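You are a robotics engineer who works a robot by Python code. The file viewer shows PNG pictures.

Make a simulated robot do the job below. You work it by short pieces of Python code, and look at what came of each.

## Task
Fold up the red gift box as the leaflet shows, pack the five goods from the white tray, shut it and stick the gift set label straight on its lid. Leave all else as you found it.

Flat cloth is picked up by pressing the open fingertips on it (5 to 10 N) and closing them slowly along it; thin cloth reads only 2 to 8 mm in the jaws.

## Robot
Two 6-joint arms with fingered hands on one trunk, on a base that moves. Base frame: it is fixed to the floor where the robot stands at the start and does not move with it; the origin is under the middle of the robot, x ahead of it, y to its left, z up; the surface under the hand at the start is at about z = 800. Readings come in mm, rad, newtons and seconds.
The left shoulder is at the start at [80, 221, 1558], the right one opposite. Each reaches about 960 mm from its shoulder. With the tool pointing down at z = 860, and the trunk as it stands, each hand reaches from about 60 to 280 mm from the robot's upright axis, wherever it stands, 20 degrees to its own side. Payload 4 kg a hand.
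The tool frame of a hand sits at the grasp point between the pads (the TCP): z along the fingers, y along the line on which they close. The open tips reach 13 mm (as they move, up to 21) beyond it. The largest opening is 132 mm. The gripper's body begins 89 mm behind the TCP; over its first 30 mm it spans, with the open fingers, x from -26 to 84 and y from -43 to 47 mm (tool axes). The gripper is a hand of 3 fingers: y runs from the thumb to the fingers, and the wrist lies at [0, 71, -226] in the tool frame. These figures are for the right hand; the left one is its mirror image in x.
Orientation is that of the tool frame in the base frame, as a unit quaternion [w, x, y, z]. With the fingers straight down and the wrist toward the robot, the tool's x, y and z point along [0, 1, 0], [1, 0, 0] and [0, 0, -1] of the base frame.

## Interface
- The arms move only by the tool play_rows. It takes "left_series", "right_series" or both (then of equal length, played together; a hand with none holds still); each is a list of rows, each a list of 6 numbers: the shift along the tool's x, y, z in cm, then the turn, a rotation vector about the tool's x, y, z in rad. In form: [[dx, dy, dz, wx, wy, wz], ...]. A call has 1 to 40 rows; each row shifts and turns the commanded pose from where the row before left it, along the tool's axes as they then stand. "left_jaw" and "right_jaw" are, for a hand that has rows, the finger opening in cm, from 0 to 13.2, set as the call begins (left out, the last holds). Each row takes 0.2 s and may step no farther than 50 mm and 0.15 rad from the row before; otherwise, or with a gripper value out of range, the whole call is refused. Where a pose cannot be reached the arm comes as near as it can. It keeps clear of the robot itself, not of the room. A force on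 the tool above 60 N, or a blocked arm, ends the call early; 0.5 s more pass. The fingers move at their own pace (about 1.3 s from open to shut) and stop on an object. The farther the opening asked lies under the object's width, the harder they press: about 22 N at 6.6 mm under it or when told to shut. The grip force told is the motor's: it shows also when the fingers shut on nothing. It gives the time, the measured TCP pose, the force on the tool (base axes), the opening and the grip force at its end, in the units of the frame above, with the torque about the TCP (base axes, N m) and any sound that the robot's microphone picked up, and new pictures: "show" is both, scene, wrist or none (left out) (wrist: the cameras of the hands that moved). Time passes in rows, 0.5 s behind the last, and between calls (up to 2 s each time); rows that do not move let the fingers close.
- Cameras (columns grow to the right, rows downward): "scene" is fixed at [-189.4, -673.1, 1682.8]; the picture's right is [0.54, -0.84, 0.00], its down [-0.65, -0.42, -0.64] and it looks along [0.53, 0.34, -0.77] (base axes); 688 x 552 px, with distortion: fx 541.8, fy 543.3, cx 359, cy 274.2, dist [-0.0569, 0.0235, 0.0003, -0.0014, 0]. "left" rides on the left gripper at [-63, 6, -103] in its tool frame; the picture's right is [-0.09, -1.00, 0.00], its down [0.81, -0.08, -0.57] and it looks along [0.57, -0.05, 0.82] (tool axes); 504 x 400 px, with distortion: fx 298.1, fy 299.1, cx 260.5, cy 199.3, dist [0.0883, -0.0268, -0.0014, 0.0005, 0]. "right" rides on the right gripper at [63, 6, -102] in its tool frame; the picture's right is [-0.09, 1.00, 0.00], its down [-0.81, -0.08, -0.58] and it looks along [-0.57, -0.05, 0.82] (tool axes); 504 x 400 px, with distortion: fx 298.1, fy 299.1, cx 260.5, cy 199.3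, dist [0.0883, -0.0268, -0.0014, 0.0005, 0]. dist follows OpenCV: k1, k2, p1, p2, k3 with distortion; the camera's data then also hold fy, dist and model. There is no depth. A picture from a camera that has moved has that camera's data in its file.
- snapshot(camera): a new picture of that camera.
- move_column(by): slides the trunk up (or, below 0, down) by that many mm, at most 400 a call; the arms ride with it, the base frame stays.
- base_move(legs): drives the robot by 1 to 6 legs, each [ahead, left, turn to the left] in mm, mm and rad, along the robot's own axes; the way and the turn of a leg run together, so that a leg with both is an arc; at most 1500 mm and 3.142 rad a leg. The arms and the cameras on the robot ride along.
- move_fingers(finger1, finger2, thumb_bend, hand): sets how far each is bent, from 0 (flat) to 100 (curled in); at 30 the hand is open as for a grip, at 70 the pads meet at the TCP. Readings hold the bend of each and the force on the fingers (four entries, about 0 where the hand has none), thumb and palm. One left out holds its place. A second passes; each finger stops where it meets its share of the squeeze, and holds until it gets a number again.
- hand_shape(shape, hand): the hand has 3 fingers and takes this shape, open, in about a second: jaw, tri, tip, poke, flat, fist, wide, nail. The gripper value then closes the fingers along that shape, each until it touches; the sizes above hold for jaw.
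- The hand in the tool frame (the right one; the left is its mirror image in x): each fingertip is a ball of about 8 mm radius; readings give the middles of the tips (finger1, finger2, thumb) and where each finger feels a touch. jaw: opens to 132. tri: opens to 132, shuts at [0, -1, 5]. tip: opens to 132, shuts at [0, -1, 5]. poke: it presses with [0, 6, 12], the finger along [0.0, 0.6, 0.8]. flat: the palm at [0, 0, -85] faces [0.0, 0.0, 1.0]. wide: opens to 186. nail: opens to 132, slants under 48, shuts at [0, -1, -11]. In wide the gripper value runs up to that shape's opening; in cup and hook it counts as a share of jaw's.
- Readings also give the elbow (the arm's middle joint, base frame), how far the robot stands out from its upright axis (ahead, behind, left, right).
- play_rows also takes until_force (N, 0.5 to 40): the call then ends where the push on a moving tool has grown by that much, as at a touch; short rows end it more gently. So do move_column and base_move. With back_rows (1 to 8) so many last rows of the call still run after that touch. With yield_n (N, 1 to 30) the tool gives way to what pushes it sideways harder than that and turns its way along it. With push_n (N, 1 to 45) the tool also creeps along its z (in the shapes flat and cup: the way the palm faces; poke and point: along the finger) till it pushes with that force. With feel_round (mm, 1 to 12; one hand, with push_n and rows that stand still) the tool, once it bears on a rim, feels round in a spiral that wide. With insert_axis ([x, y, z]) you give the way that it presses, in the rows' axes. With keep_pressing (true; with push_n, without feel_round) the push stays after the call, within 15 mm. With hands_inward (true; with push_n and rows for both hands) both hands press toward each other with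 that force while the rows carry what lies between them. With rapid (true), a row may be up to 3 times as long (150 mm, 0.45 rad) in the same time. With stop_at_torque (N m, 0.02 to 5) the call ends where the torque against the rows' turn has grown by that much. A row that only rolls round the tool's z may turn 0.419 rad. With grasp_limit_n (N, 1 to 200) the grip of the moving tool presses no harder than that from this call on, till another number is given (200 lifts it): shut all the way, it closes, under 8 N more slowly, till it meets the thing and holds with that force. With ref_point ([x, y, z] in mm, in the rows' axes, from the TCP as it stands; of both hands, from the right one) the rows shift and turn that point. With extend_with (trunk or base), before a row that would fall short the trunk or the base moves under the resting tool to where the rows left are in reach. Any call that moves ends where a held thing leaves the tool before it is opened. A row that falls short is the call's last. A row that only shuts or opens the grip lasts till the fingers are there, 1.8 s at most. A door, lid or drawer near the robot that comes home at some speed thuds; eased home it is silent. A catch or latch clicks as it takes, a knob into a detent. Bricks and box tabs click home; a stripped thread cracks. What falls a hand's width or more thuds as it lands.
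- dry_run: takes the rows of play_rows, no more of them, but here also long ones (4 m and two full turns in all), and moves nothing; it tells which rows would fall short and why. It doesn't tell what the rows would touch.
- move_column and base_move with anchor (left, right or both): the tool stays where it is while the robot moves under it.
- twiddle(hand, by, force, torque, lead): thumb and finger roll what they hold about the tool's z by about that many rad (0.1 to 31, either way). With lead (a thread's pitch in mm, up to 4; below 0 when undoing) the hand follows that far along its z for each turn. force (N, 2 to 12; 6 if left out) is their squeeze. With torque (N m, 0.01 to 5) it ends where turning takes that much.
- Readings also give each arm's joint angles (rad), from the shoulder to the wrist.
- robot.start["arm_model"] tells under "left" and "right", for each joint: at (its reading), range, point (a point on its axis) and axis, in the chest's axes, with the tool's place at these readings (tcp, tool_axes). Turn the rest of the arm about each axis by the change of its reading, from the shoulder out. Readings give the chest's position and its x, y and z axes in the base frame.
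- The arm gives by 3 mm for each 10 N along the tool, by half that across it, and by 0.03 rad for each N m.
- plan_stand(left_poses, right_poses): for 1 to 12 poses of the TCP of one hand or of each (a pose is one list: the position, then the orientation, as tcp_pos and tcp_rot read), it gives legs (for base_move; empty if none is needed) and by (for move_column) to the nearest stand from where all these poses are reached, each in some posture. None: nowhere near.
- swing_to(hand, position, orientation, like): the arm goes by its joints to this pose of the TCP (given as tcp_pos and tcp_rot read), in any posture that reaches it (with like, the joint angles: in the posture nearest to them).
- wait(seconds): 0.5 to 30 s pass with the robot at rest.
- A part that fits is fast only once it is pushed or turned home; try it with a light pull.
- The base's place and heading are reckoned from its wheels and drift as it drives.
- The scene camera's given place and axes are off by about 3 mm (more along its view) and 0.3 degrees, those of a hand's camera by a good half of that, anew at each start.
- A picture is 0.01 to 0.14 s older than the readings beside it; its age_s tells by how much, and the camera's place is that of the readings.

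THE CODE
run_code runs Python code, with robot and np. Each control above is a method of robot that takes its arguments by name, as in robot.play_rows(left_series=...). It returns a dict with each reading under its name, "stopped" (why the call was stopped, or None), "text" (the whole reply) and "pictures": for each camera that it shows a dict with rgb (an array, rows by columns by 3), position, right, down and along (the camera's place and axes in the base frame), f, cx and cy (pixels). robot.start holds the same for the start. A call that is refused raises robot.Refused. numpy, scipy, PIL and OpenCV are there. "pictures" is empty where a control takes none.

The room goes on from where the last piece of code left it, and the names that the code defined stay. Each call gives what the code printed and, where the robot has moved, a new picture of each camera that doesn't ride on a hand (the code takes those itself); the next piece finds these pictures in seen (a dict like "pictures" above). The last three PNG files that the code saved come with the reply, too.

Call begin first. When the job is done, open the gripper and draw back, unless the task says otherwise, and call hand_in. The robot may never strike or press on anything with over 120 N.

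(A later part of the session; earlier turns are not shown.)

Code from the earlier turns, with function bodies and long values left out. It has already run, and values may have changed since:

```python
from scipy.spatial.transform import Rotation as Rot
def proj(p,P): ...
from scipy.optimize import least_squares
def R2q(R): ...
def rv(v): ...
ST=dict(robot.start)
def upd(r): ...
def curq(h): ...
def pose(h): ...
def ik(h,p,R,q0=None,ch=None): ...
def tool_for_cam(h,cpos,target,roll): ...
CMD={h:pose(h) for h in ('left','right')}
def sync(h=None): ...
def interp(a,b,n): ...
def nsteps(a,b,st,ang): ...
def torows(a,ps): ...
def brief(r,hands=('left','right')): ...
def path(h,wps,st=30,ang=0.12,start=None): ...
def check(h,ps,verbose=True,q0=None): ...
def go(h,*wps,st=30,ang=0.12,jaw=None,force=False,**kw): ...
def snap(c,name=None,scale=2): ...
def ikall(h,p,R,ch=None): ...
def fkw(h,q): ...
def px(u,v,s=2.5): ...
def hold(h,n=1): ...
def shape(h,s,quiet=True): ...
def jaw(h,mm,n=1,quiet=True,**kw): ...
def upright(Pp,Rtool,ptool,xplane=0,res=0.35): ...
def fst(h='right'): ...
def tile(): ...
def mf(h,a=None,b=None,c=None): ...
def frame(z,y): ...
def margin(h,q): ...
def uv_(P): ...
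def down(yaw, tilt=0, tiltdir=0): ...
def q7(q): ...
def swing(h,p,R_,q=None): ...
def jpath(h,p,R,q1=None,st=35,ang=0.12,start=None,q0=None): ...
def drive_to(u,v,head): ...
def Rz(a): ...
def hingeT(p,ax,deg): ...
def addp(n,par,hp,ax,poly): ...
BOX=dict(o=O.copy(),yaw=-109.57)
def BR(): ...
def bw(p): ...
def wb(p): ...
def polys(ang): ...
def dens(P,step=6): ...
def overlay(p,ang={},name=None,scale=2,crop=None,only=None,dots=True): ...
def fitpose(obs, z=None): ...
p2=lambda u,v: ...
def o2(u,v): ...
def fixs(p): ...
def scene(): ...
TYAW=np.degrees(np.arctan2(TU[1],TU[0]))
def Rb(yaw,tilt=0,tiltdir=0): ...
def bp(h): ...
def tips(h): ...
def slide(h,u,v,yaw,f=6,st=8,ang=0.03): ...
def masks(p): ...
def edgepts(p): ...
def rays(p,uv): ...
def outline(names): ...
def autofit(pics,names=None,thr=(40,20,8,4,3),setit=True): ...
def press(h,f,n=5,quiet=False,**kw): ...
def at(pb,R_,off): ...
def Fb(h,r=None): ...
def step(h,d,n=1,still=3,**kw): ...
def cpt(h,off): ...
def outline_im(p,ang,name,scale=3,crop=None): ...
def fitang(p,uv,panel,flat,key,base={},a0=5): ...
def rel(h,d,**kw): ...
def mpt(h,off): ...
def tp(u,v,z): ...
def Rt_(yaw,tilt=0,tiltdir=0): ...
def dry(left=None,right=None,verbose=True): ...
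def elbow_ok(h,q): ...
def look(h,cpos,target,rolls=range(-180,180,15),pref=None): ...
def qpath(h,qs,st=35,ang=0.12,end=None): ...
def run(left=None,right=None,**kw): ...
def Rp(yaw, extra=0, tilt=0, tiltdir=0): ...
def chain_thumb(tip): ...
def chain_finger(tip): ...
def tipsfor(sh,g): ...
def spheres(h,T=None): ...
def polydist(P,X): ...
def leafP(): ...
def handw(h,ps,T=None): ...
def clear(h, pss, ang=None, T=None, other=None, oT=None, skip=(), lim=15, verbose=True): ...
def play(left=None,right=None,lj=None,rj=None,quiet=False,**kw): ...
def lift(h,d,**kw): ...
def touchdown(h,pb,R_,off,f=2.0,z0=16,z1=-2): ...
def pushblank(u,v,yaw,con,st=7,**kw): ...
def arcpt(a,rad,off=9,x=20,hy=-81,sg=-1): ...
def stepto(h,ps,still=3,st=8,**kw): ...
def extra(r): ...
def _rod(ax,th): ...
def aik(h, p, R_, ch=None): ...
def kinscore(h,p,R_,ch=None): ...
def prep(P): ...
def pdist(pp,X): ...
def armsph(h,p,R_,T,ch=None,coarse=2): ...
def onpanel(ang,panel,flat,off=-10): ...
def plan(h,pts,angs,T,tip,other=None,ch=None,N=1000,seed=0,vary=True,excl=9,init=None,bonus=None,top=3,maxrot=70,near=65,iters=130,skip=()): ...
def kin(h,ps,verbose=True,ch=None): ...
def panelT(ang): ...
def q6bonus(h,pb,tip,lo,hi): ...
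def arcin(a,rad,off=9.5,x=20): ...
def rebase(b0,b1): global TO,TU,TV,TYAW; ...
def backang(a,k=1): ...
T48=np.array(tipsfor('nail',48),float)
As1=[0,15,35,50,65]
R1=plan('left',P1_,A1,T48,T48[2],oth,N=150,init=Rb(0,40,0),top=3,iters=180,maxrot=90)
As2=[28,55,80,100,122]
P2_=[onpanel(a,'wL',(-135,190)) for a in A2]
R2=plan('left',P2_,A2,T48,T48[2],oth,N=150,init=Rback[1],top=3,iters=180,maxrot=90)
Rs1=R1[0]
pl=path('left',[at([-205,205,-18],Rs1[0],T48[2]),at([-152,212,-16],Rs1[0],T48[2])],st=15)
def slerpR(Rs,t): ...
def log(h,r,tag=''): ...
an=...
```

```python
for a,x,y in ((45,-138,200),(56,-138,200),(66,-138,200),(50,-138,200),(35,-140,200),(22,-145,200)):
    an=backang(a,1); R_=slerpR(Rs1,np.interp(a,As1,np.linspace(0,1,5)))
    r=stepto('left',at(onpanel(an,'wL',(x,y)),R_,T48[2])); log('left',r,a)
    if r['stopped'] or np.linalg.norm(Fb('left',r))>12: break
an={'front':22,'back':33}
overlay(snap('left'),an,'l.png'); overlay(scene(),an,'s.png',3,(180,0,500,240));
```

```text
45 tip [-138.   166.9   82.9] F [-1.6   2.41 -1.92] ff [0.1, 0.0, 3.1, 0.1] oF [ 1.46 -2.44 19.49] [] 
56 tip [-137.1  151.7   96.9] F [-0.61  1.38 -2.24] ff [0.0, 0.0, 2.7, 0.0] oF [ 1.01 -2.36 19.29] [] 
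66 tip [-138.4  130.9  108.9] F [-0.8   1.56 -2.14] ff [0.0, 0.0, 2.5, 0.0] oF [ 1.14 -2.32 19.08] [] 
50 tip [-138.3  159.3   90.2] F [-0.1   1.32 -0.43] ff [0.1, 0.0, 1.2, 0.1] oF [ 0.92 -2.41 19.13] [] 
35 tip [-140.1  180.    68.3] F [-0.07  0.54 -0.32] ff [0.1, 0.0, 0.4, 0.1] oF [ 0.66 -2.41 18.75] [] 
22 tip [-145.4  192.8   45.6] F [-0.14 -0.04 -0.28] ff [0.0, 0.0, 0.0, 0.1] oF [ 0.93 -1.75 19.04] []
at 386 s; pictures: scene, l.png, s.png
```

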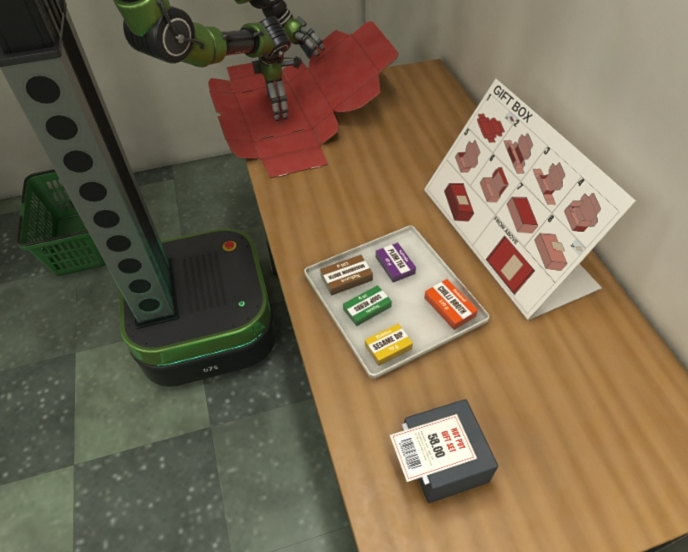

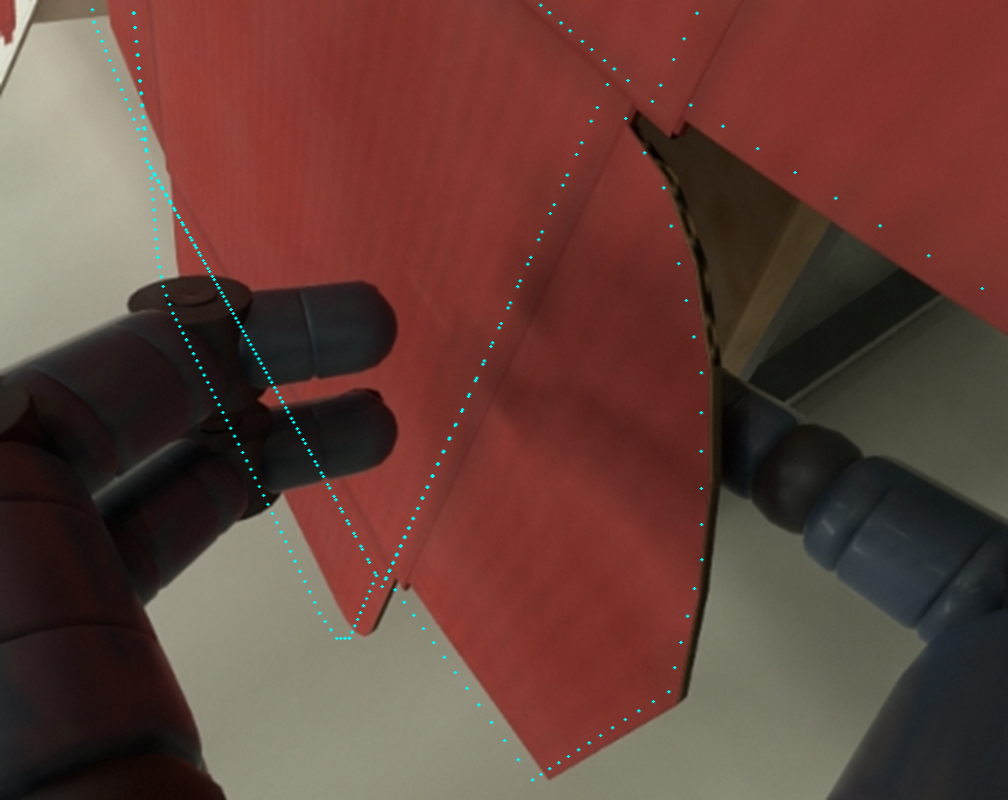

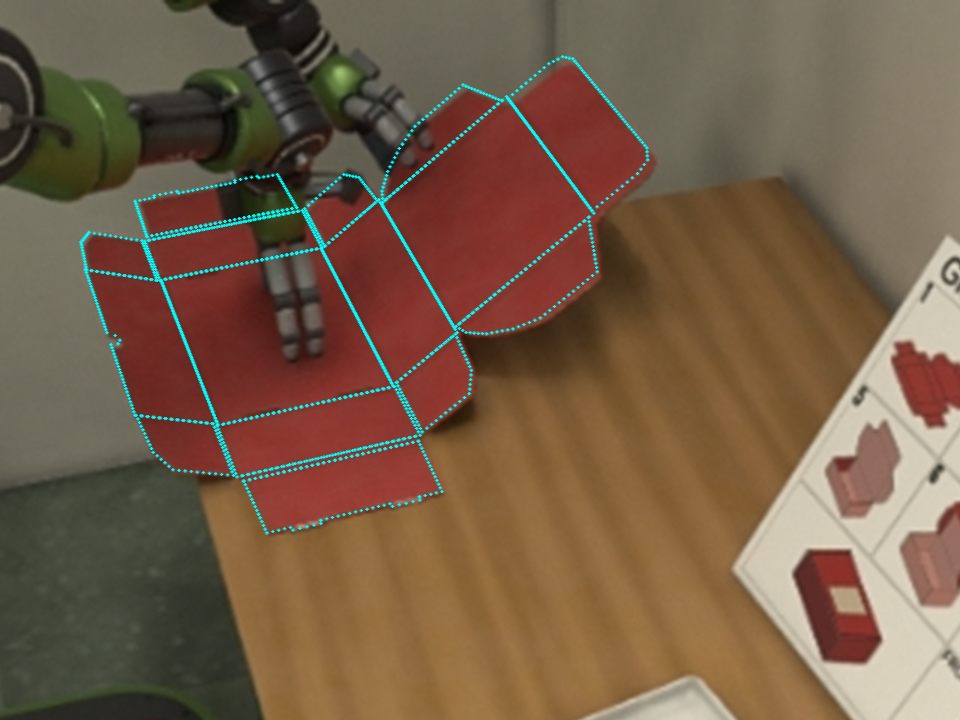

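```python
lift('left',[-110,0,30])
pl=jpath('left',*at([-300,170,80],R2[0][0],T48[2])); clear('left',pl,{'front':22,'back':32}); 
T100=tipsfor('jaw',100)
for pos,yaw,tl_ in (([40,-28,13],180,20),([50,-28,13],180,25),([40,-20,13],150,25),([50,-20,13],200,25)):
    ps=(bw(pos),Rb(yaw,tl_,90)); print(pos,yaw,tl_); kin('right',[ps]); clear('right',ps,backang(124),T100,other=at(P2_[-1],R2[0][-1],T48[2]),oT=T48,lim=25,skip=('base',))
```

```text
left jpath n 46 q [ 0.59  0.14  1.12  0.55 -0.97 -2.09] -> [ 0.84  0.43  0.45  1.34 -1.11  2.46] zmin 799
left clear []
[40, -28, 13] 180 20
right kin min 32.4 at 0/1 q [-1.07  0.1   1.09 -0.6  -1.68 -0.34] slack 68 maxjump 0.00 end [-1.07  0.1   1.09 -0.6  -1.68 -0.34]
right clear [(-56.1, 'tuck', 'wrist', 0), (-21.2, 'tuck', 'flange', 0), (-12.8, 'lid', 'flange', 0), (-2.0, 'table', 'f3', 0), (1.9, 'lid', 'wrist', 0), (2.9, 'table', 'th2', 0), (13.4, 'lid', 'palm', 0), (18.4, 'soR', 'th2', 0), (18.5, 'table', 'f2', 0)]
[50, -28, 13] 180 25
right kin min 34.0 at 0/1 q [-1.1   0.06  1.11 -0.65 -1.67 -0.26] slack 72 maxjump 0.00 end [-1.1   0.06  1.11 -0.65 -1.67 -0.26]
right clear [(-37.4, 'tuck', 'wrist', 0), (-5.5, 'tuck', 'flange', 0), (-2.8, 'table', 'f3', 0), (2.1, 'lid', 'flange', 0), (3.1, 'table', 'th2', 0), (9.4, 'soR', 'th2', 0), (11.3, 'lid', 'wrist', 0), (16.9, 'table', 'f2', 0), (22.7, 'lid', 'palm', 0)]
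[40, -20, 13] 150 25
right kin min 31.7 at 0/1 q [-1.01  0.1   1.11 -0.36 -1.69  0.09] slack 71 maxjump 0.00 end [-1.01  0.1   1.11 -0.36 -1.69  0.09]
right clear [(-38.4, 'tuck', 'wrist', 0), (-30.8, 'tuck', 'flange', 0), (-19.4, 'lid', 'flange', 0), (-8.3, 'table', 'th2', 0), (-3.3, 'lid', 'wrist', 0), (7.6, 'lid', 'palm', 0), (10.1, 'table', 'f3', 0), (14.4, 'lid', 'f1', 0), (15.7, 'lid', 'f2', 0), (22.3, 'front', 'th2', 0), (23.4, 'lid', 'f3', 0), (23.6, 'back', 'f2', 0), (24.1, 'back', 'f3', 0), (24.3, 'soR', 'th2', 0)]
[50, -20, 13] 200 25
right kin min 42.9 at 0/1 q [-1.13  0.04  1.1  -0.85 -1.58 -0.49] slack 69 maxjump 0.00 end [-1.13  0.04  1.1  -0.85 -1.58 -0.49]
right clear [(-20.1, 'tuck', 'wrist', 0), (-8.2, 'table', 'f3', 0), (1.6, 'tuck', 'flange', 0), (2.7, 'lid', 'flange', 0), (8.1, 'table', 'f2', 0), (10.4, 'lid', 'palm', 0), (11.6, 'table', 'th2', 0), (17.5, 'soR', 'th2', 0), (19.3, 'front', 'f2', 0), (19.5, 'lid', 'wrist', 0), (19.8, 'front', 'f3', 0)]
at 387 s; pictures: scene
```

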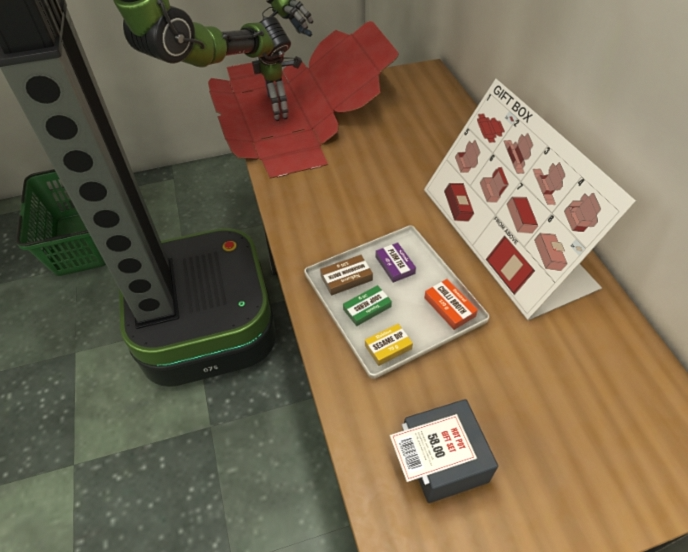

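```python
def evalpose(h,ps,T,angs,other=None,skip=('base',),ch=None):
    X,r=armsph(h,ps[0],ps[1],T,ch); d={}
    d['kin']=kinscore(h,ps[0][None],ps[1][None],ch)[0][0]
    if d['kin']<5: return d['kin']-50,d
    Xb=wb(X); d['box']=min((pdist(pp,Xb)-r).min() for pp in angs)
    hi=Xb[:,2]>25; d['table']=(Xb[hi,2]-r[hi]).min()+8
    d['leaf']=(pdist(prep(leafP()),X)-r-25).min()
    if other is not None: d['other']=(np.linalg.norm(X[:,None]-other[0],axis=2)-other[1]-r[:,None]).min()-10
    return min(d.values()),d
def holdpose(h,x,y,yaw,roll,g):
    R_=Rb(yaw)@rv([0,np.radians(roll),0]); T=np.array(tipsfor('jaw',g),float); low=(T@R_.T)[:,2].min()
    mid=R_@np.array([0,0,4.5]); p=bw([x,y,0])-mid; p[2]=802+8.5-low
    return p,R_
def findhold(h,angs,other,xs,ys,g=100,yaws=range(0,360,15),rolls=(-40,-30,-20,-10,0,10,20,30,40),top=6,skip=('base',),pen=0.15,lim=(116,72)):
    PP=[prep(P) for a in angs for k,P in polys(a).items() if k not in skip and P[:,2].max()>5]; T=tipsfor('jaw',g); out=[]
    for x in xs:
      for y in ys:
        for yaw in yaws:
          for roll in rolls:
            ps=holdpose(h,x,y,yaw,roll,g); tb=wb(ps[0]+np.array(T)@ps[1].T)
            if abs(tb[:,0]).max()>lim[0] or abs(tb[:,1]).max()>lim[1]: continue
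            s,d=evalpose(h,ps,T,PP,other); out.append((min(s,25)-pen*abs(roll),x,y,yaw,roll,{k:round(float(v)) for k,v in d.items()}))
    out.sort(key=lambda a:-a[0])
    for o_ in out[:top]: print(np.round(o_[0],1),o_[1:])
    return out
oth=armsph('left',*at(P2_[-1],R2[0][-1],T48[2]),T48)
o_=findhold('right',[backang(122)],oth,(50,75,100),(-45,-25,-5),g=60)
```

```text
17.3 (75, -5, 210, -40, {'kin': 83, 'box': 23, 'table': 25, 'leaf': 383, 'other': 133})
17.3 (50, -5, 210, -40, {'kin': 78, 'box': 23, 'table': 25, 'leaf': 402, 'other': 109})
13.4 (50, -5, 195, -40, {'kin': 56, 'box': 19, 'table': 25, 'leaf': 415, 'other': 100})
13.4 (75, -5, 195, -40, {'kin': 59, 'box': 19, 'table': 25, 'leaf': 396, 'other': 125})
11.4 (75, -45, 180, -40, {'kin': 32, 'box': 17, 'table': 25, 'leaf': 429, 'other': 106})
11.4 (50, -45, 180, -40, {'kin': 31, 'box': 17, 'table': 25, 'leaf': 448, 'other': 87})
at 387 s; pictures: none, as the robot has not moved
```

```python
def holdpose(h,x,y,yaw,roll,g):
    T=np.array(tipsfor('jaw',g),float); R0_=Rb(yaw); R_=R0_@rv([0,np.radians(roll),0])
    k=int(np.argmin((T[:2]@R_.T)[:,2])); d=T[k]-T[2]
    best=min(np.radians(np.arange(-20,20,0.25)),key=lambda a:abs((R_@rv([a,0,0])@d)[2])); R_=R_@rv([best,0,0])
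    p=bw([x,y,0])-R_@((T[k]+T[2])/2); p[2]=802+8.5-(R_@T[2])[2]
    return p,R_
def holddown(h,ps,f=18,up=25):
    p,R_=ps; go(h,(p+[0,0,up],R_),quiet=True)
    r=go(h,(p+[0,0,-6],R_),st=4,until_force=3,quiet=True,silent=True) if False else None
    pp=path(h,[(p+[0,0,-6],R_)],4); a={h+'_series':torows(CMD[h],pp)}
    r=upd(robot.play_rows(until_force=3,**a)); sync(h)
    r=press(h,f,n=8,quiet=True,insert_axis=[float(x) for x in R_.T@np.array([0,0,-1.])])
    print(h,'holds',Fb(h),ST[h+'_finger forces'],tips(h).tolist(),r['stopped'])
def release(h,d=(0,0,30),**kw):
    sync(h); return lift(h,d,**kw)
release('right',(0,0,35))
hp=holdpose('right',50,-5,210,-40,60)
pr=jpath('right',hp[0]+[0,0,40],hp[1]); clear('right',pr,{'front':22,'back':32},T=tipsfor('jaw',60)); clear('right',hp,backang(122),T=tipsfor('jaw',60),lim=25,skip=('base',))
dry(right=pr)
```

```text
right jpath n 32 q [-0.68  0.08  1.28  0.66 -1.01  1.94] -> [-0.98 -0.26  1.49 -0.93 -1.05 -0.54] zmin 841
right clear [(13.4, 'base', 'th2', 7)]
right clear [(2.2, 'table', 'th2', 0), (2.3, 'table', 'f3', 0), (10.0, 'tuck', 'wrist', 0), (14.7, 'lid', 'flange', 0), (14.9, 'wR', 'flange', 0), (16.8, 'lid', 'palm', 0), (16.8, 'wR', 'palm', 0), (17.7, 'table', 'f2', 0), (20.7, 'tuck', 'flange', 0), (23.8, 'front', 'cam', 0), (24.1, 'efR', 'cam', 0)]
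dry: every row is in reach
right fingertips at the last pose, as now bent (base frame): [[736.0, 291.0, 845.0], [754.0, 290.0, 861.0], [744.0, 174.0, 841.0]]
at 388 s; pictures: scene
```

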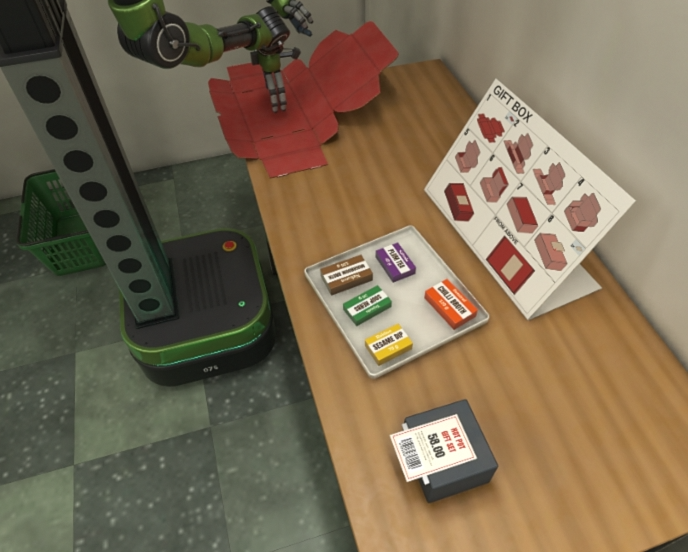

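```python
jaw('right',60)
lift('right',[0,0,20])
hp=holdpose('right',55,-8,210,-40,60)
run(right=jpath('right',hp[0]+[0,0,45],hp[1]),quiet=True)
holddown('right',hp,18)
Rs2=R2[0]
pl=jpath('left',*at([-300,175,70],Rs2[0],T48[2])); clear('left',pl,{'front':22,'back':32}); run(left=pl,quiet=True)
an={'front':22,'back':32}
c0=onpanel(an,'wL',(-135,190),-15)
pl=path('left',[at(c0+[-75,0,0],Rs2[0],T48[2]),at(c0,Rs2[0],T48[2])],st=15); print(c0); clear('left',pl,an); kin('left',pl)
overlay(snap('left'),an,'l.png'); overlay(scene(),an,'s.png',3,(180,0,500,240));
```

```text
right jpath n 33 q [-0.69  0.06  1.36  0.63 -1.05  1.99] -> [-0.99 -0.28  1.53 -0.93 -1.07 -0.55] zmin 859
right holds [ 2.25 -0.24 19.8 ] [1.7, 0.0, 0.1, 0.0, 17.6, 0.0] [[28.7, -34.4, 10.9], [18.6, -19.1, 26.4], [86.1, 15.7, 11.6]] None
Traceback (most recent call last):
  File "code68", line 8, in <module>
    pl=jpath('left',*at([-300,175,70],Rs2[0],T48[2])); clear('left',pl,{'front':22,'back':32}); run(left=pl,quiet=True)
  File "code23", line 23, in jpath
    if not sol: raise Exception('no ik')
                ^^^^^^^^^^^^^^^^^^^^^^^^
Exception: no ik
at 401 s; pictures: scene
```

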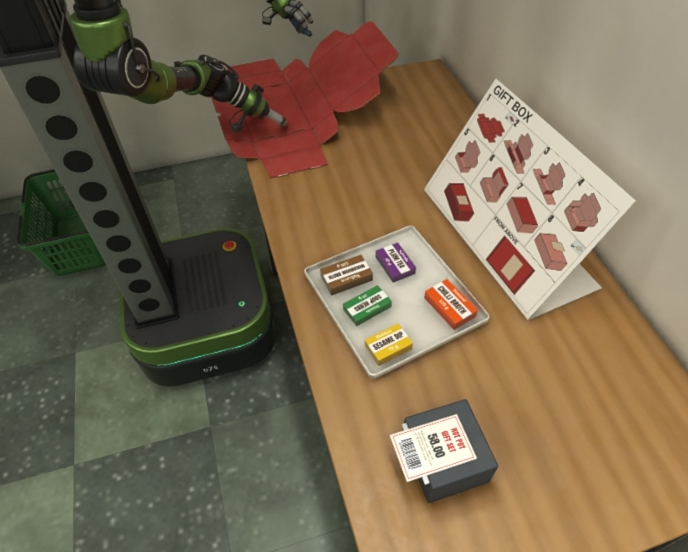

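```python
def jpath(h,p,R,st=35,ang=0.12,start=None):
    a0=start or CMD[h]; q0=aik(h,*a0)[0][0]; q1,sl,_,_=aik(h,np.array(p,float),R); q1=q1[0]
    if sl[0]<0 or margin(h,q1)<-0.2 and False: raise Exception('no ik %s %s'%(q1,sl))
    n=max(2,int(abs(q1-q0).max()/0.11))
    while True:
        ps=[fkw(h,q0+(q1-q0)*i/n) for i in range(1,n)]+[(np.array(p,float),R)]
        if all(nsteps(a,b,st,ang)==1 for a,b in zip([a0]+ps[:-1],ps)): break
        n+=1
        if n>200: raise Exception('jpath')
    print(h,'jpath n',n,'q',q0.round(2),'->',q1.round(2),'zmin %.0f'%min(x[0][2] for x in ps))
    return ps
an={'front':22,'back':32}
pl=jpath('left',*at([-255,160,90],Rs2[0],T48[2])); o_=clear('left',pl,an); kin('left',pl)
c0=onpanel(an,'wL',(-135,190),-15)
pl2=path('left',[at(c0+[-75,0,0],Rs2[0],T48[2]),at(c0,Rs2[0],T48[2])],st=15,start=pl[-1]); print(c0); clear('left',pl2,an); kin('left',pl2); dry(pl+pl2)
```

```text
left jpath n 46 q [ 0.59  0.13  1.13  0.54 -0.97 -2.08] -> [ 0.78  0.2   0.86  1.29 -1.1   2.66] zmin 812
left clear []
left kin min 33.7 at 45/46 q [ 0.78  0.2   0.86  1.29 -1.1   2.66] slack 37 maxjump 0.11 end [ 0.78  0.2   0.86  1.29 -1.1   2.66]
[-135.          181.38603144   45.04047836]
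left clear [(6.2, 'wL', 'th2', 9), (7.6, 'wL', 'th1', 9), (9.9, 'wL', 'thk', 9), (12.2, 'back', 'f3', 9), (12.2, 'ebL', 'f3', 7), (13.3, 'ebL', 'cam', 9)]
left kin min 3.7 at 4/10 q [ 0.65  0.34  0.46  1.5  -0.96  2.39] slack 6 maxjump 0.12 end [ 0.47  0.17  0.74  1.53 -0.83  2.53]
dry: every row is in reach
left fingertips at the last pose, as now bent (base frame): [[939.0, 298.0, 849.0], [941.0, 287.0, 870.0], [1002.0, 276.0, 847.0]]
at 401 s; pictures: scene
```

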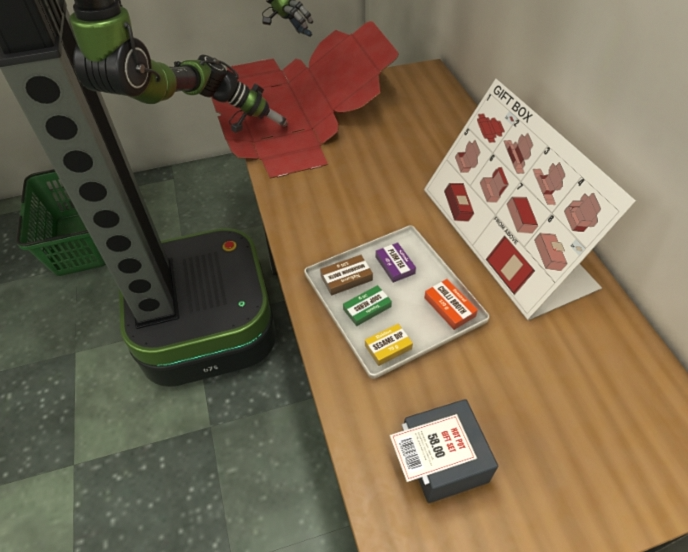

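```python
run(left=pl,quiet=True); run(left=pl2,quiet=True)
def backstep(a,k=1,off=-10):
    an=backang(a,k); R_=slerpR(Rs2,np.interp(a,As2,np.linspace(0,1,5)))
    r=stepto('left',at(onpanel(an,'wL',(-135,190),off),R_,T48[2])); log('left',r,a); return r,an
for a in (40,55,70,85,100,114):
    r,an=backstep(a,0.8)
    if r['stopped'] or np.linalg.norm(Fb('left',r))>10: break
overlay(snap('left'),an,'l.png'); overlay(scene(),an,'s.png',3,(180,0,500,240));
```

```text
40 tip [-135.8  167.7   66.9] F [ 0.19  0.13 -1.08] ff [0.0, 0.0, 1.2, 0.1] oF [ 1.06 -2.69 18.62] [] 
55 tip [-136.4  148.1   86.6] F [ 0.21  0.91 -1.81] ff [0.0, 0.0, 1.8, 0.1] oF [ 0.47 -2.03 18.63] [] 
70 tip [-137.3  122.9  102.3] F [-0.56  1.82 -1.96] ff [0.0, 0.0, 2.4, 0.0] oF [ 0.79 -1.93 18.87] [] 
85 tip [-137.3   95.7  107.4] F [ 0.13  2.12 -1.09] ff [0.1, 0.0, 2.2, 0.1] oF [ 0.81 -1.91 18.86] [] 
100 tip [-136.4   67.5  108.6] F [-0.62  2.5  -0.55] ff [0.0, 0.0, 1.9, 0.0] oF [ 0.72 -2.   18.36] [] 
114 tip [-137.7   40.5  101.3] F [ 0.14  2.11 -0.03] ff [0.0, 0.0, 1.9, 0.0] oF [ 0.69 -1.67 18.67] []
at 424 s; pictures: scene, l.png, s.png
```

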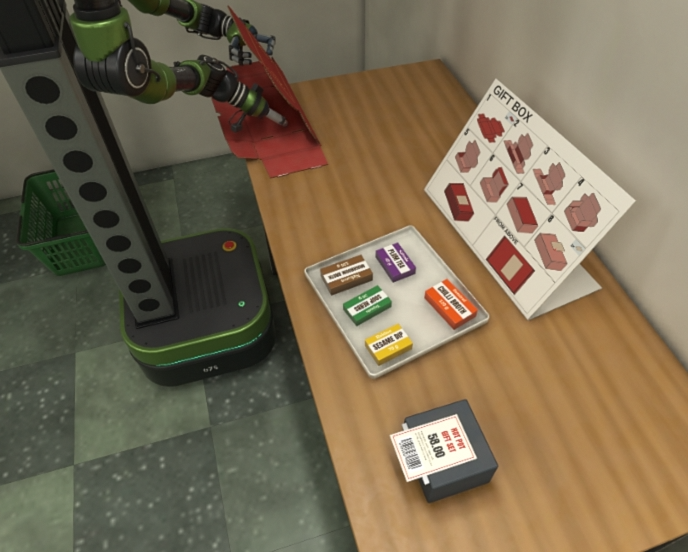

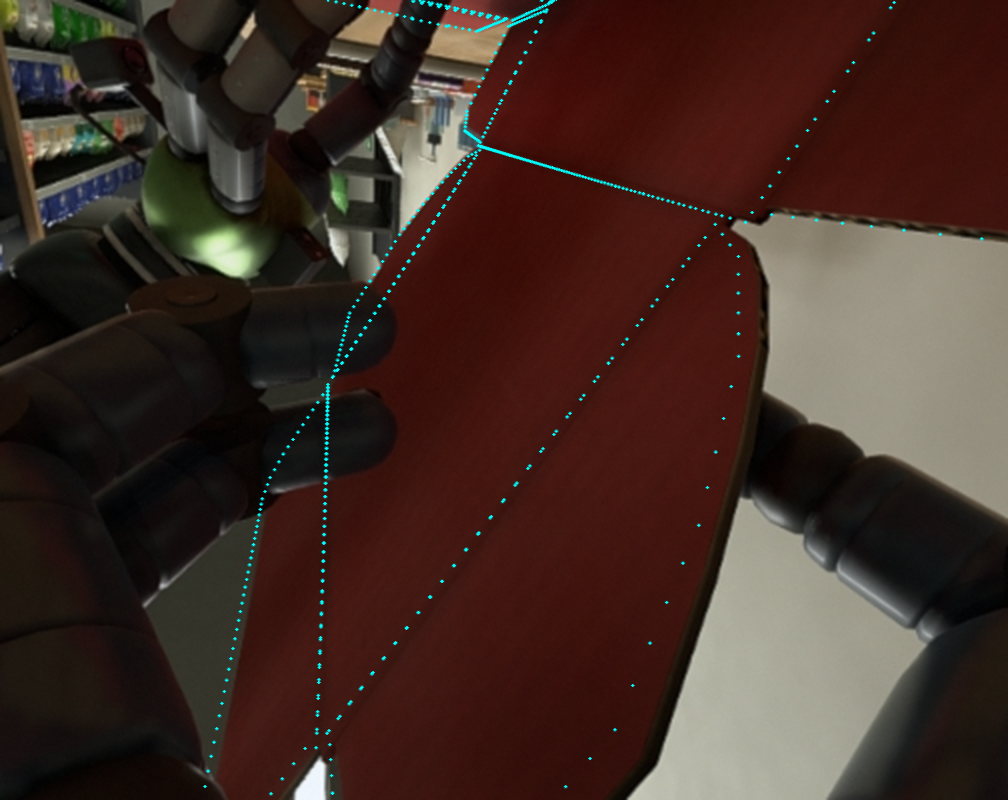

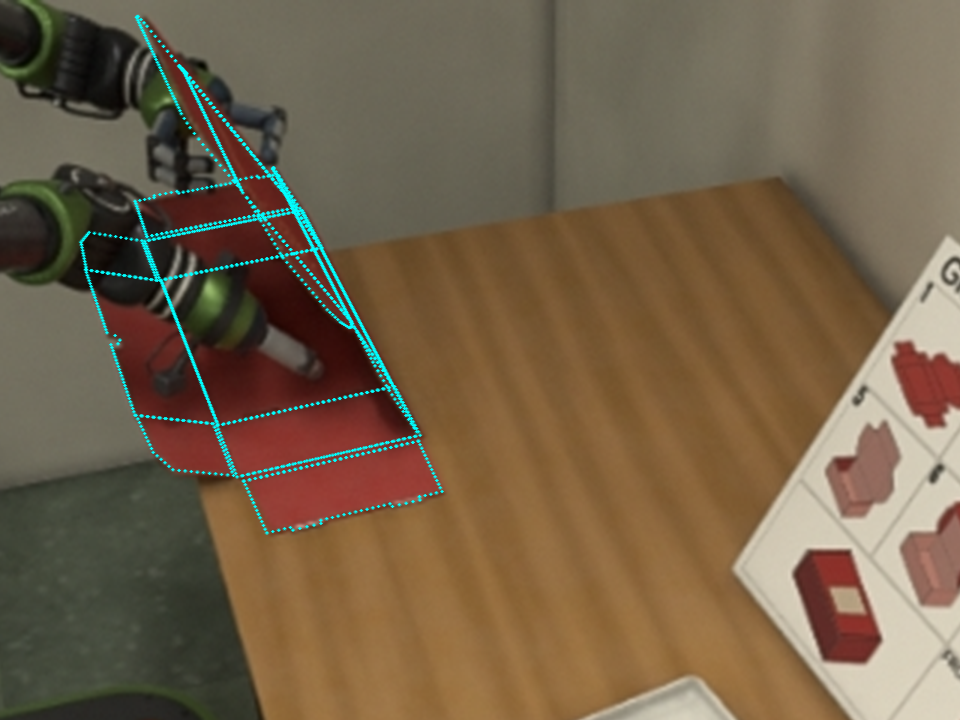

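```python
for a in (100,88,74):
    r,an=backstep(a,0.3)
upd(robot.wait(seconds=3))
an={'front':22,'back':86}
PL=snap('left'); Sx=scene()
overlay(PL,an,'l.png'); overlay(Sx,an,'s.png',4,(190,0,430,190));
```

```text
100 tip [-134.5   69.1  108.1] F [-0.2   0.95  0.43] ff [0.1, 0.0, 1.2, 0.0] oF [ 0.21 -2.09 17.75] [] 
88 tip [-136.6   93.9  107. ] F [-0.21  0.81 -0.06] ff [0.0, 0.0, 0.7, 0.0] oF [ 0.14 -2.63 17.23] [] 
74 tip [-134.9  118.3  103.1] F [-0.01  0.03 -0.18] ff [0.0, 0.1, 0.1, 0.0] oF [ 0.36 -3.07 18.21] []
at 432 s; pictures: scene, l.png, s.png
```

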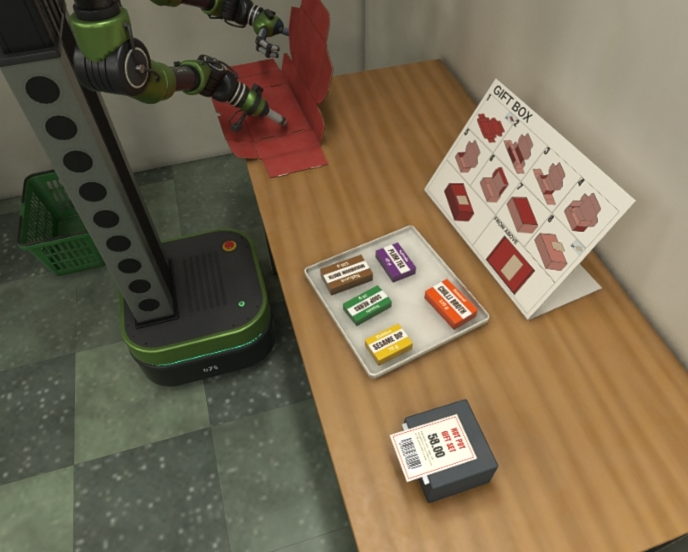

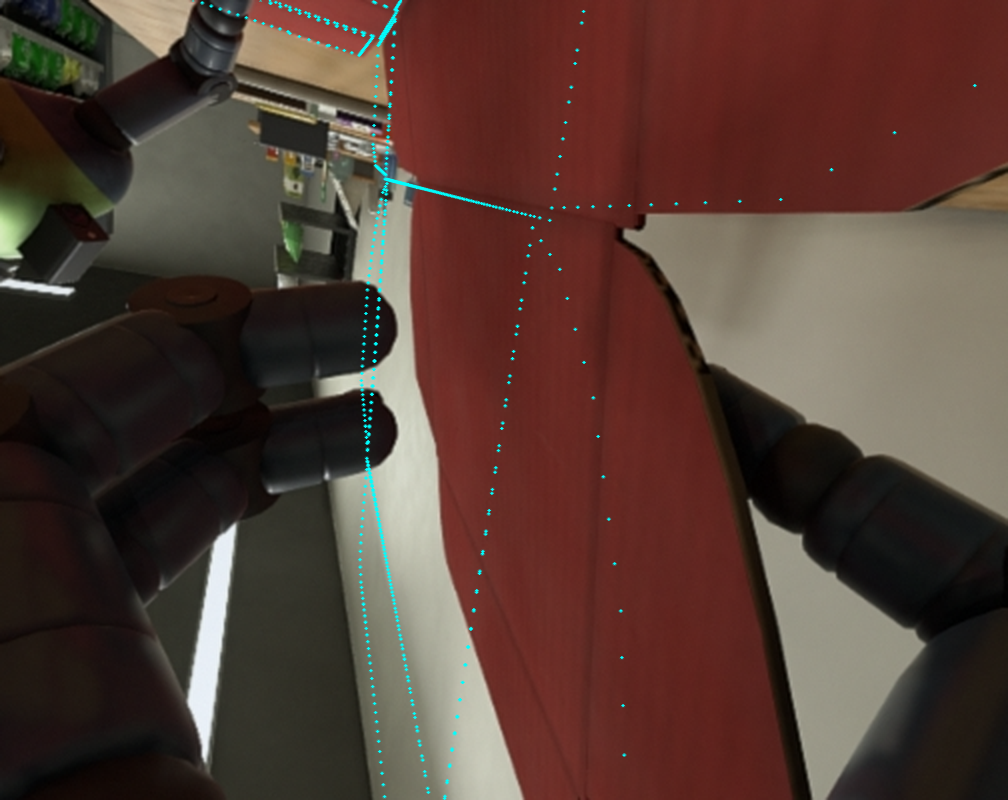

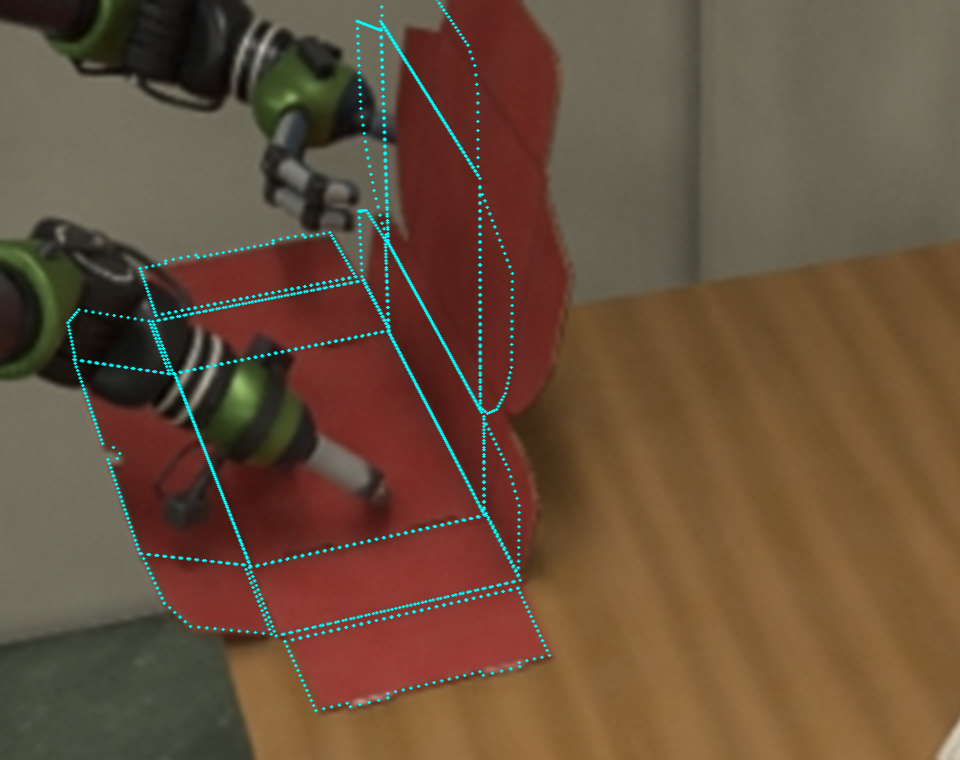

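```python
def fitall(obs,ang,free,pose_=False):
    ang=dict(ang); x0=[ang.get(k,0) for k in free]+([BOX['o'][0],BOX['o'][1],BOX['yaw']] if pose_ else [])
    def f(x):
        a=dict(ang); a.update(zip(free,x)); T=panelT(a)
        o,Rm=(np.array([x[-3],x[-2],BOX['o'][2]]),Rz(x[-1])) if pose_ else (BOX['o'],BR())
        return np.concatenate([proj(p,o+Rm@(T[pn][:3,:3]@np.r_[fl,-0.5]+T[pn][:3,3]))[0]-uv for p,uv,pn,fl in obs])
    s=least_squares(f,x0); ang.update({k:round(float(v),1) for k,v in zip(free,s.x)})
    if pose_: BOX['o']=np.array([s.x[-3],s.x[-2],BOX['o'][2]]); BOX['yaw']=s.x[-1]; print(uv_(BOX['o']),round(BOX['yaw']-TYAW,1))
    print(ang,s.fun.round(1)); return ang
def sp(u,v,s,crop): return ((u+0.5)/s-0.5+crop[0],(v+0.5)/s-0.5+crop[1])
an=fitall([(PL,p2(644,227),'back',(-122,156)),(PL,p2(586,797),'lid',(-114,314)),(PL,p2(415,176),'back',(122,156))],an,['back','lid'])
r,_=backstep(66,0)
P_a=snap('left'); upd(robot.wait(seconds=20)); P_b=snap('left')
overlay(P_a,an,'l0.png'); overlay(P_b,an,'l.png');
```

```text
{'front': 22, 'back': 72.7, 'lid': 4.3} [-1.  -3.1  0.3  1.   2.   2.1]
66 tip [-135.4  133.7   93.3] F [-0.1   0.02  0.  ] ff [0.0, 0.0, 0.0, 0.0] oF [ 0.55 -2.92 18.72] []
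at 454 s; pictures: scene, l0.png, l.png
```

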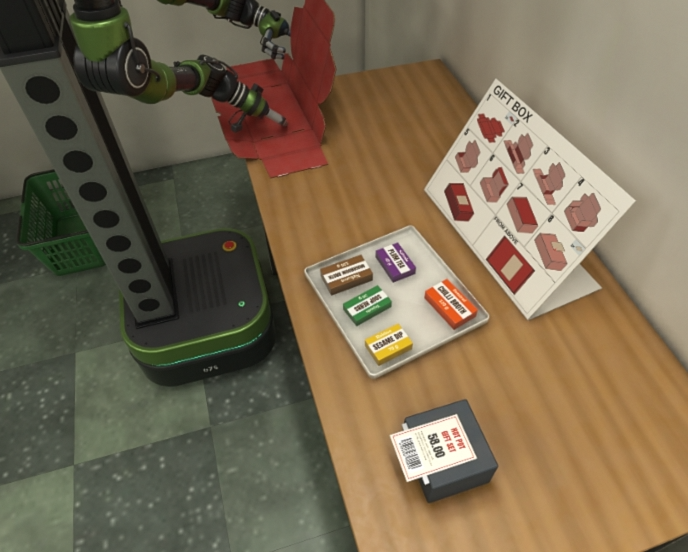

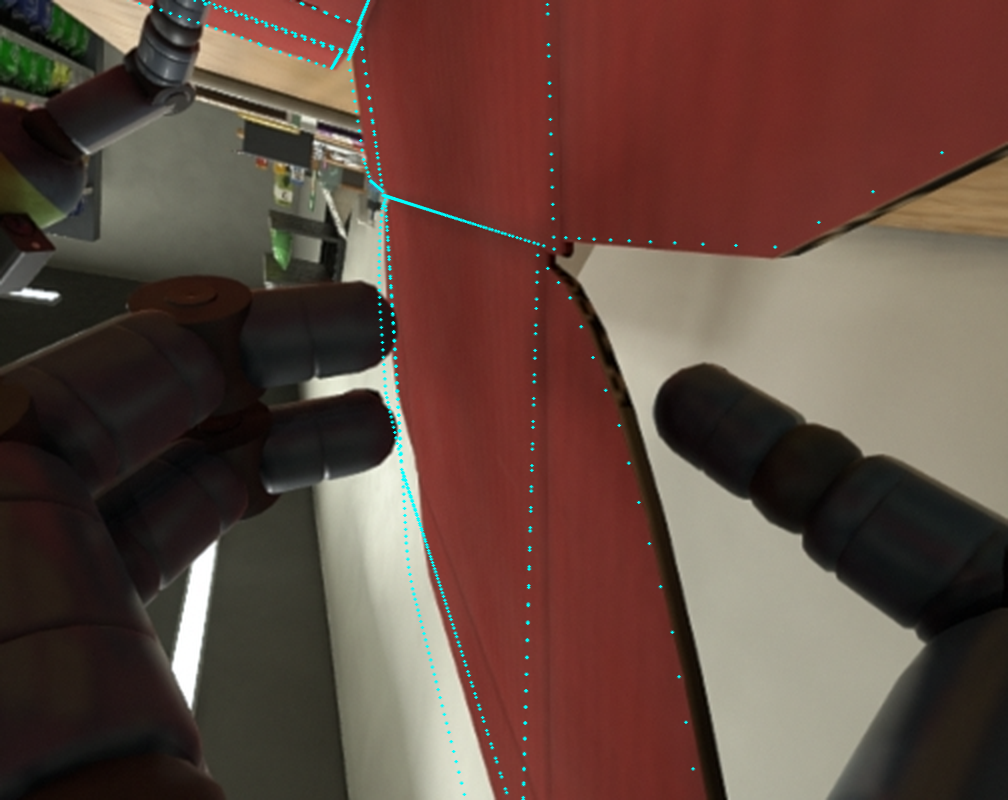

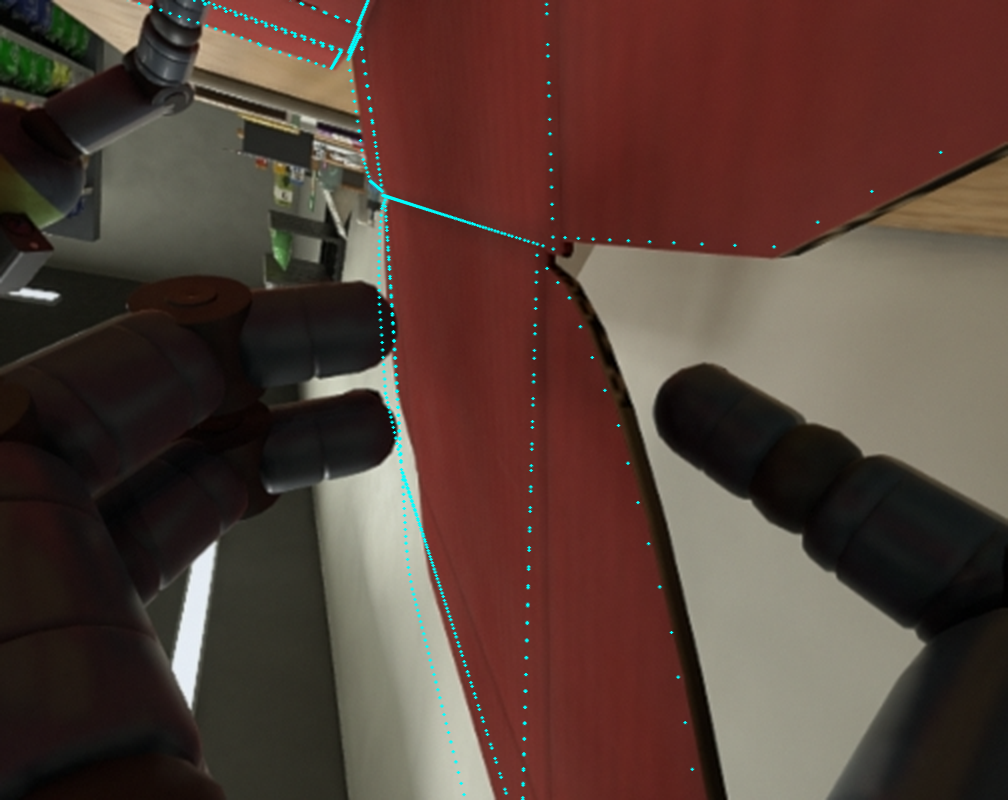

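```python
an={'front':22,'back':71,'lid':3}
A3=[backang(a,0.7) for a in (70,90,110,125,136)]
P3_=[onpanel(a,'wL',(-135,190)) for a in A3]
ps3=[at(p_,slerpR(Rs2,np.interp(a['back'],As2,np.linspace(0,1,5))),T48[2]) for p_,a in zip(P3_,A3)]
clear('left',ps3,A3,lim=12); kin('left',ps3)
oth=armsph('left',*ps3[-1],T48)
clear('right',CMD['right'],backang(130,0.7),lim=20,skip=('base',))
o_=findhold('right',[backang(134,0.7)],oth,(60,85,100),(-45,-25,-5),g=40,yaws=list(range(150,260,15)),rolls=(-40,-48,-55,-62),pen=0.1)
```

```text
left clear [(1.3, 'wL', 'th2', 1), (9.4, 'wL', 'f1', 4), (11.7, 'siL', 'cam', 4), (12.0, 'wL', 'f3', 4)]
left kin min 35.4 at 0/5 q [ 0.6  -0.06  1.13  1.47 -1.02  2.65] slack 49 maxjump 0.14 end [ 0.95 -0.14  0.95  1.51 -1.42  2.31]
right clear [(-18.7, 'tuck', 'wrist', 0), (-4.7, 'wR', 'flange', 0), (-4.6, 'lid', 'flange', 0), (-2.9, 'tuck', 'flange', 0), (0.0, 'wR', 'palm', 0), (1.0, 'lid', 'palm', 0), (4.7, 'table', 'f3', 0), (5.4, 'table', 'th2', 0), (17.9, 'wR', 'thk', 0), (18.4, 'wR', 'th1', 0), (19.6, 'lid', 'thk', 0), (20.0, 'lid', 'th1', 0)]
5.7 (100, -25, 240, -62, {'kin': 43, 'box': 12, 'table': 24, 'leaf': 331, 'other': 188})
2.2 (85, -45, 180, -62, {'kin': 49, 'box': 8, 'table': 24, 'leaf': 417, 'other': 147})
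2.1 (60, -45, 180, -62, {'kin': 46, 'box': 8, 'table': 24, 'leaf': 434, 'other': 123})
-1.0 (85, -45, 165, -62, {'kin': 38, 'box': 5, 'table': 24, 'leaf': 426, 'other': 140})
-1.0 (60, -45, 165, -62, {'kin': 28, 'box': 5, 'table': 24, 'leaf': 445, 'other': 116})
-1.2 (85, -45, 150, -62, {'kin': 16, 'box': 5, 'table': 24, 'leaf': 431, 'other': 116})
at 454 s; pictures: none, as the robot has not moved
```

```python
o_=findhold('right',[backang(136,0.7)],oth,(170,190,215),(-10,10),g=100,yaws=list(range(0,360,15)),rolls=(-30,-20,-10,0,10,20,30),pen=0.1,lim=(272,72))
```

```text
22.0 (215, -10, 45, 30, {'kin': 49, 'box': 29, 'table': 26, 'leaf': 273, 'other': 269})
22.0 (215, 10, 45, 30, {'kin': 49, 'box': 27, 'table': 26, 'leaf': 258, 'other': 271})
22.0 (215, 10, 60, 30, {'kin': 33, 'box': 25, 'table': 26, 'leaf': 254, 'other': 279})
21.3 (215, 10, 60, 20, {'kin': 30, 'box': 23, 'table': 27, 'leaf': 255, 'other': 279})
18.4 (215, -10, 60, 20, {'kin': 29, 'box': 20, 'table': 27, 'leaf': 270, 'other': 278})
18.2 (215, -10, 225, -30, {'kin': 31, 'box': 21, 'table': 26, 'leaf': 272, 'other': 262})
at 454 s; pictures: none, as the robot has not moved
```

```python
release('right',(15,-10,35)); jaw('right',100)
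hp=holdpose('right',212,0,50,28,100)
pr=path('right',[(CMD['right'][0]+BR()@[130,0,30],None)]); pr+=jpath('right',hp[0]+[0,0,45],hp[1],start=pr[-1])
o_=clear('right',pr,an,lim=20); kin('right',pr)
assert not o_ or o_[0][0]>8
run(right=pr,quiet=True); holddown('right',hp,24)
for a in (80,95,110,120,130):
    r,a_=backstep(a,0.7)
    if r['stopped'] or np.linalg.norm(Fb('left',r))>10: break
overlay(snap('left'),a_,'l0.png'); overlay(scene(),a_,'s.png',4,(190,0,430,190));
r=upd(robot.wait(seconds=5)); print(Fb('left',r),ST['left_finger forces'])
for a in (115,100,88,76): r,a_=backstep(a,0.3)
PL=snap('left'); overlay(PL,{'front':22,'back':87,'lid':3},'l.png');
```

```text
right jpath n 28 q [-0.41 -0.56  1.76 -0.88 -0.61 -0.93] -> [ 0.08 -0.21  1.54  0.7  -1.69  0.35] zmin 840
right clear [(-7.9, 'siR', 'th2', 23), (-7.9, 'table', 'th2', 21), (2.0, 'spR', 'th2', 26), (6.3, 'soR', 'th2', 27)]
right kin min 31.7 at 32/33 q [ 0.08 -0.21  1.54  0.7  -1.69  0.35] slack 152 maxjump 0.16 end [ 0.08 -0.21  1.54  0.7  -1.69  0.35]
Traceback (most recent call last):
  File "code75", line 6, in <module>
    assert not o_ or o_[0][0]>8
           ^^^^^^^^^^^^^^^^^^^^
AssertionError
at 455 s; pictures: scene
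```

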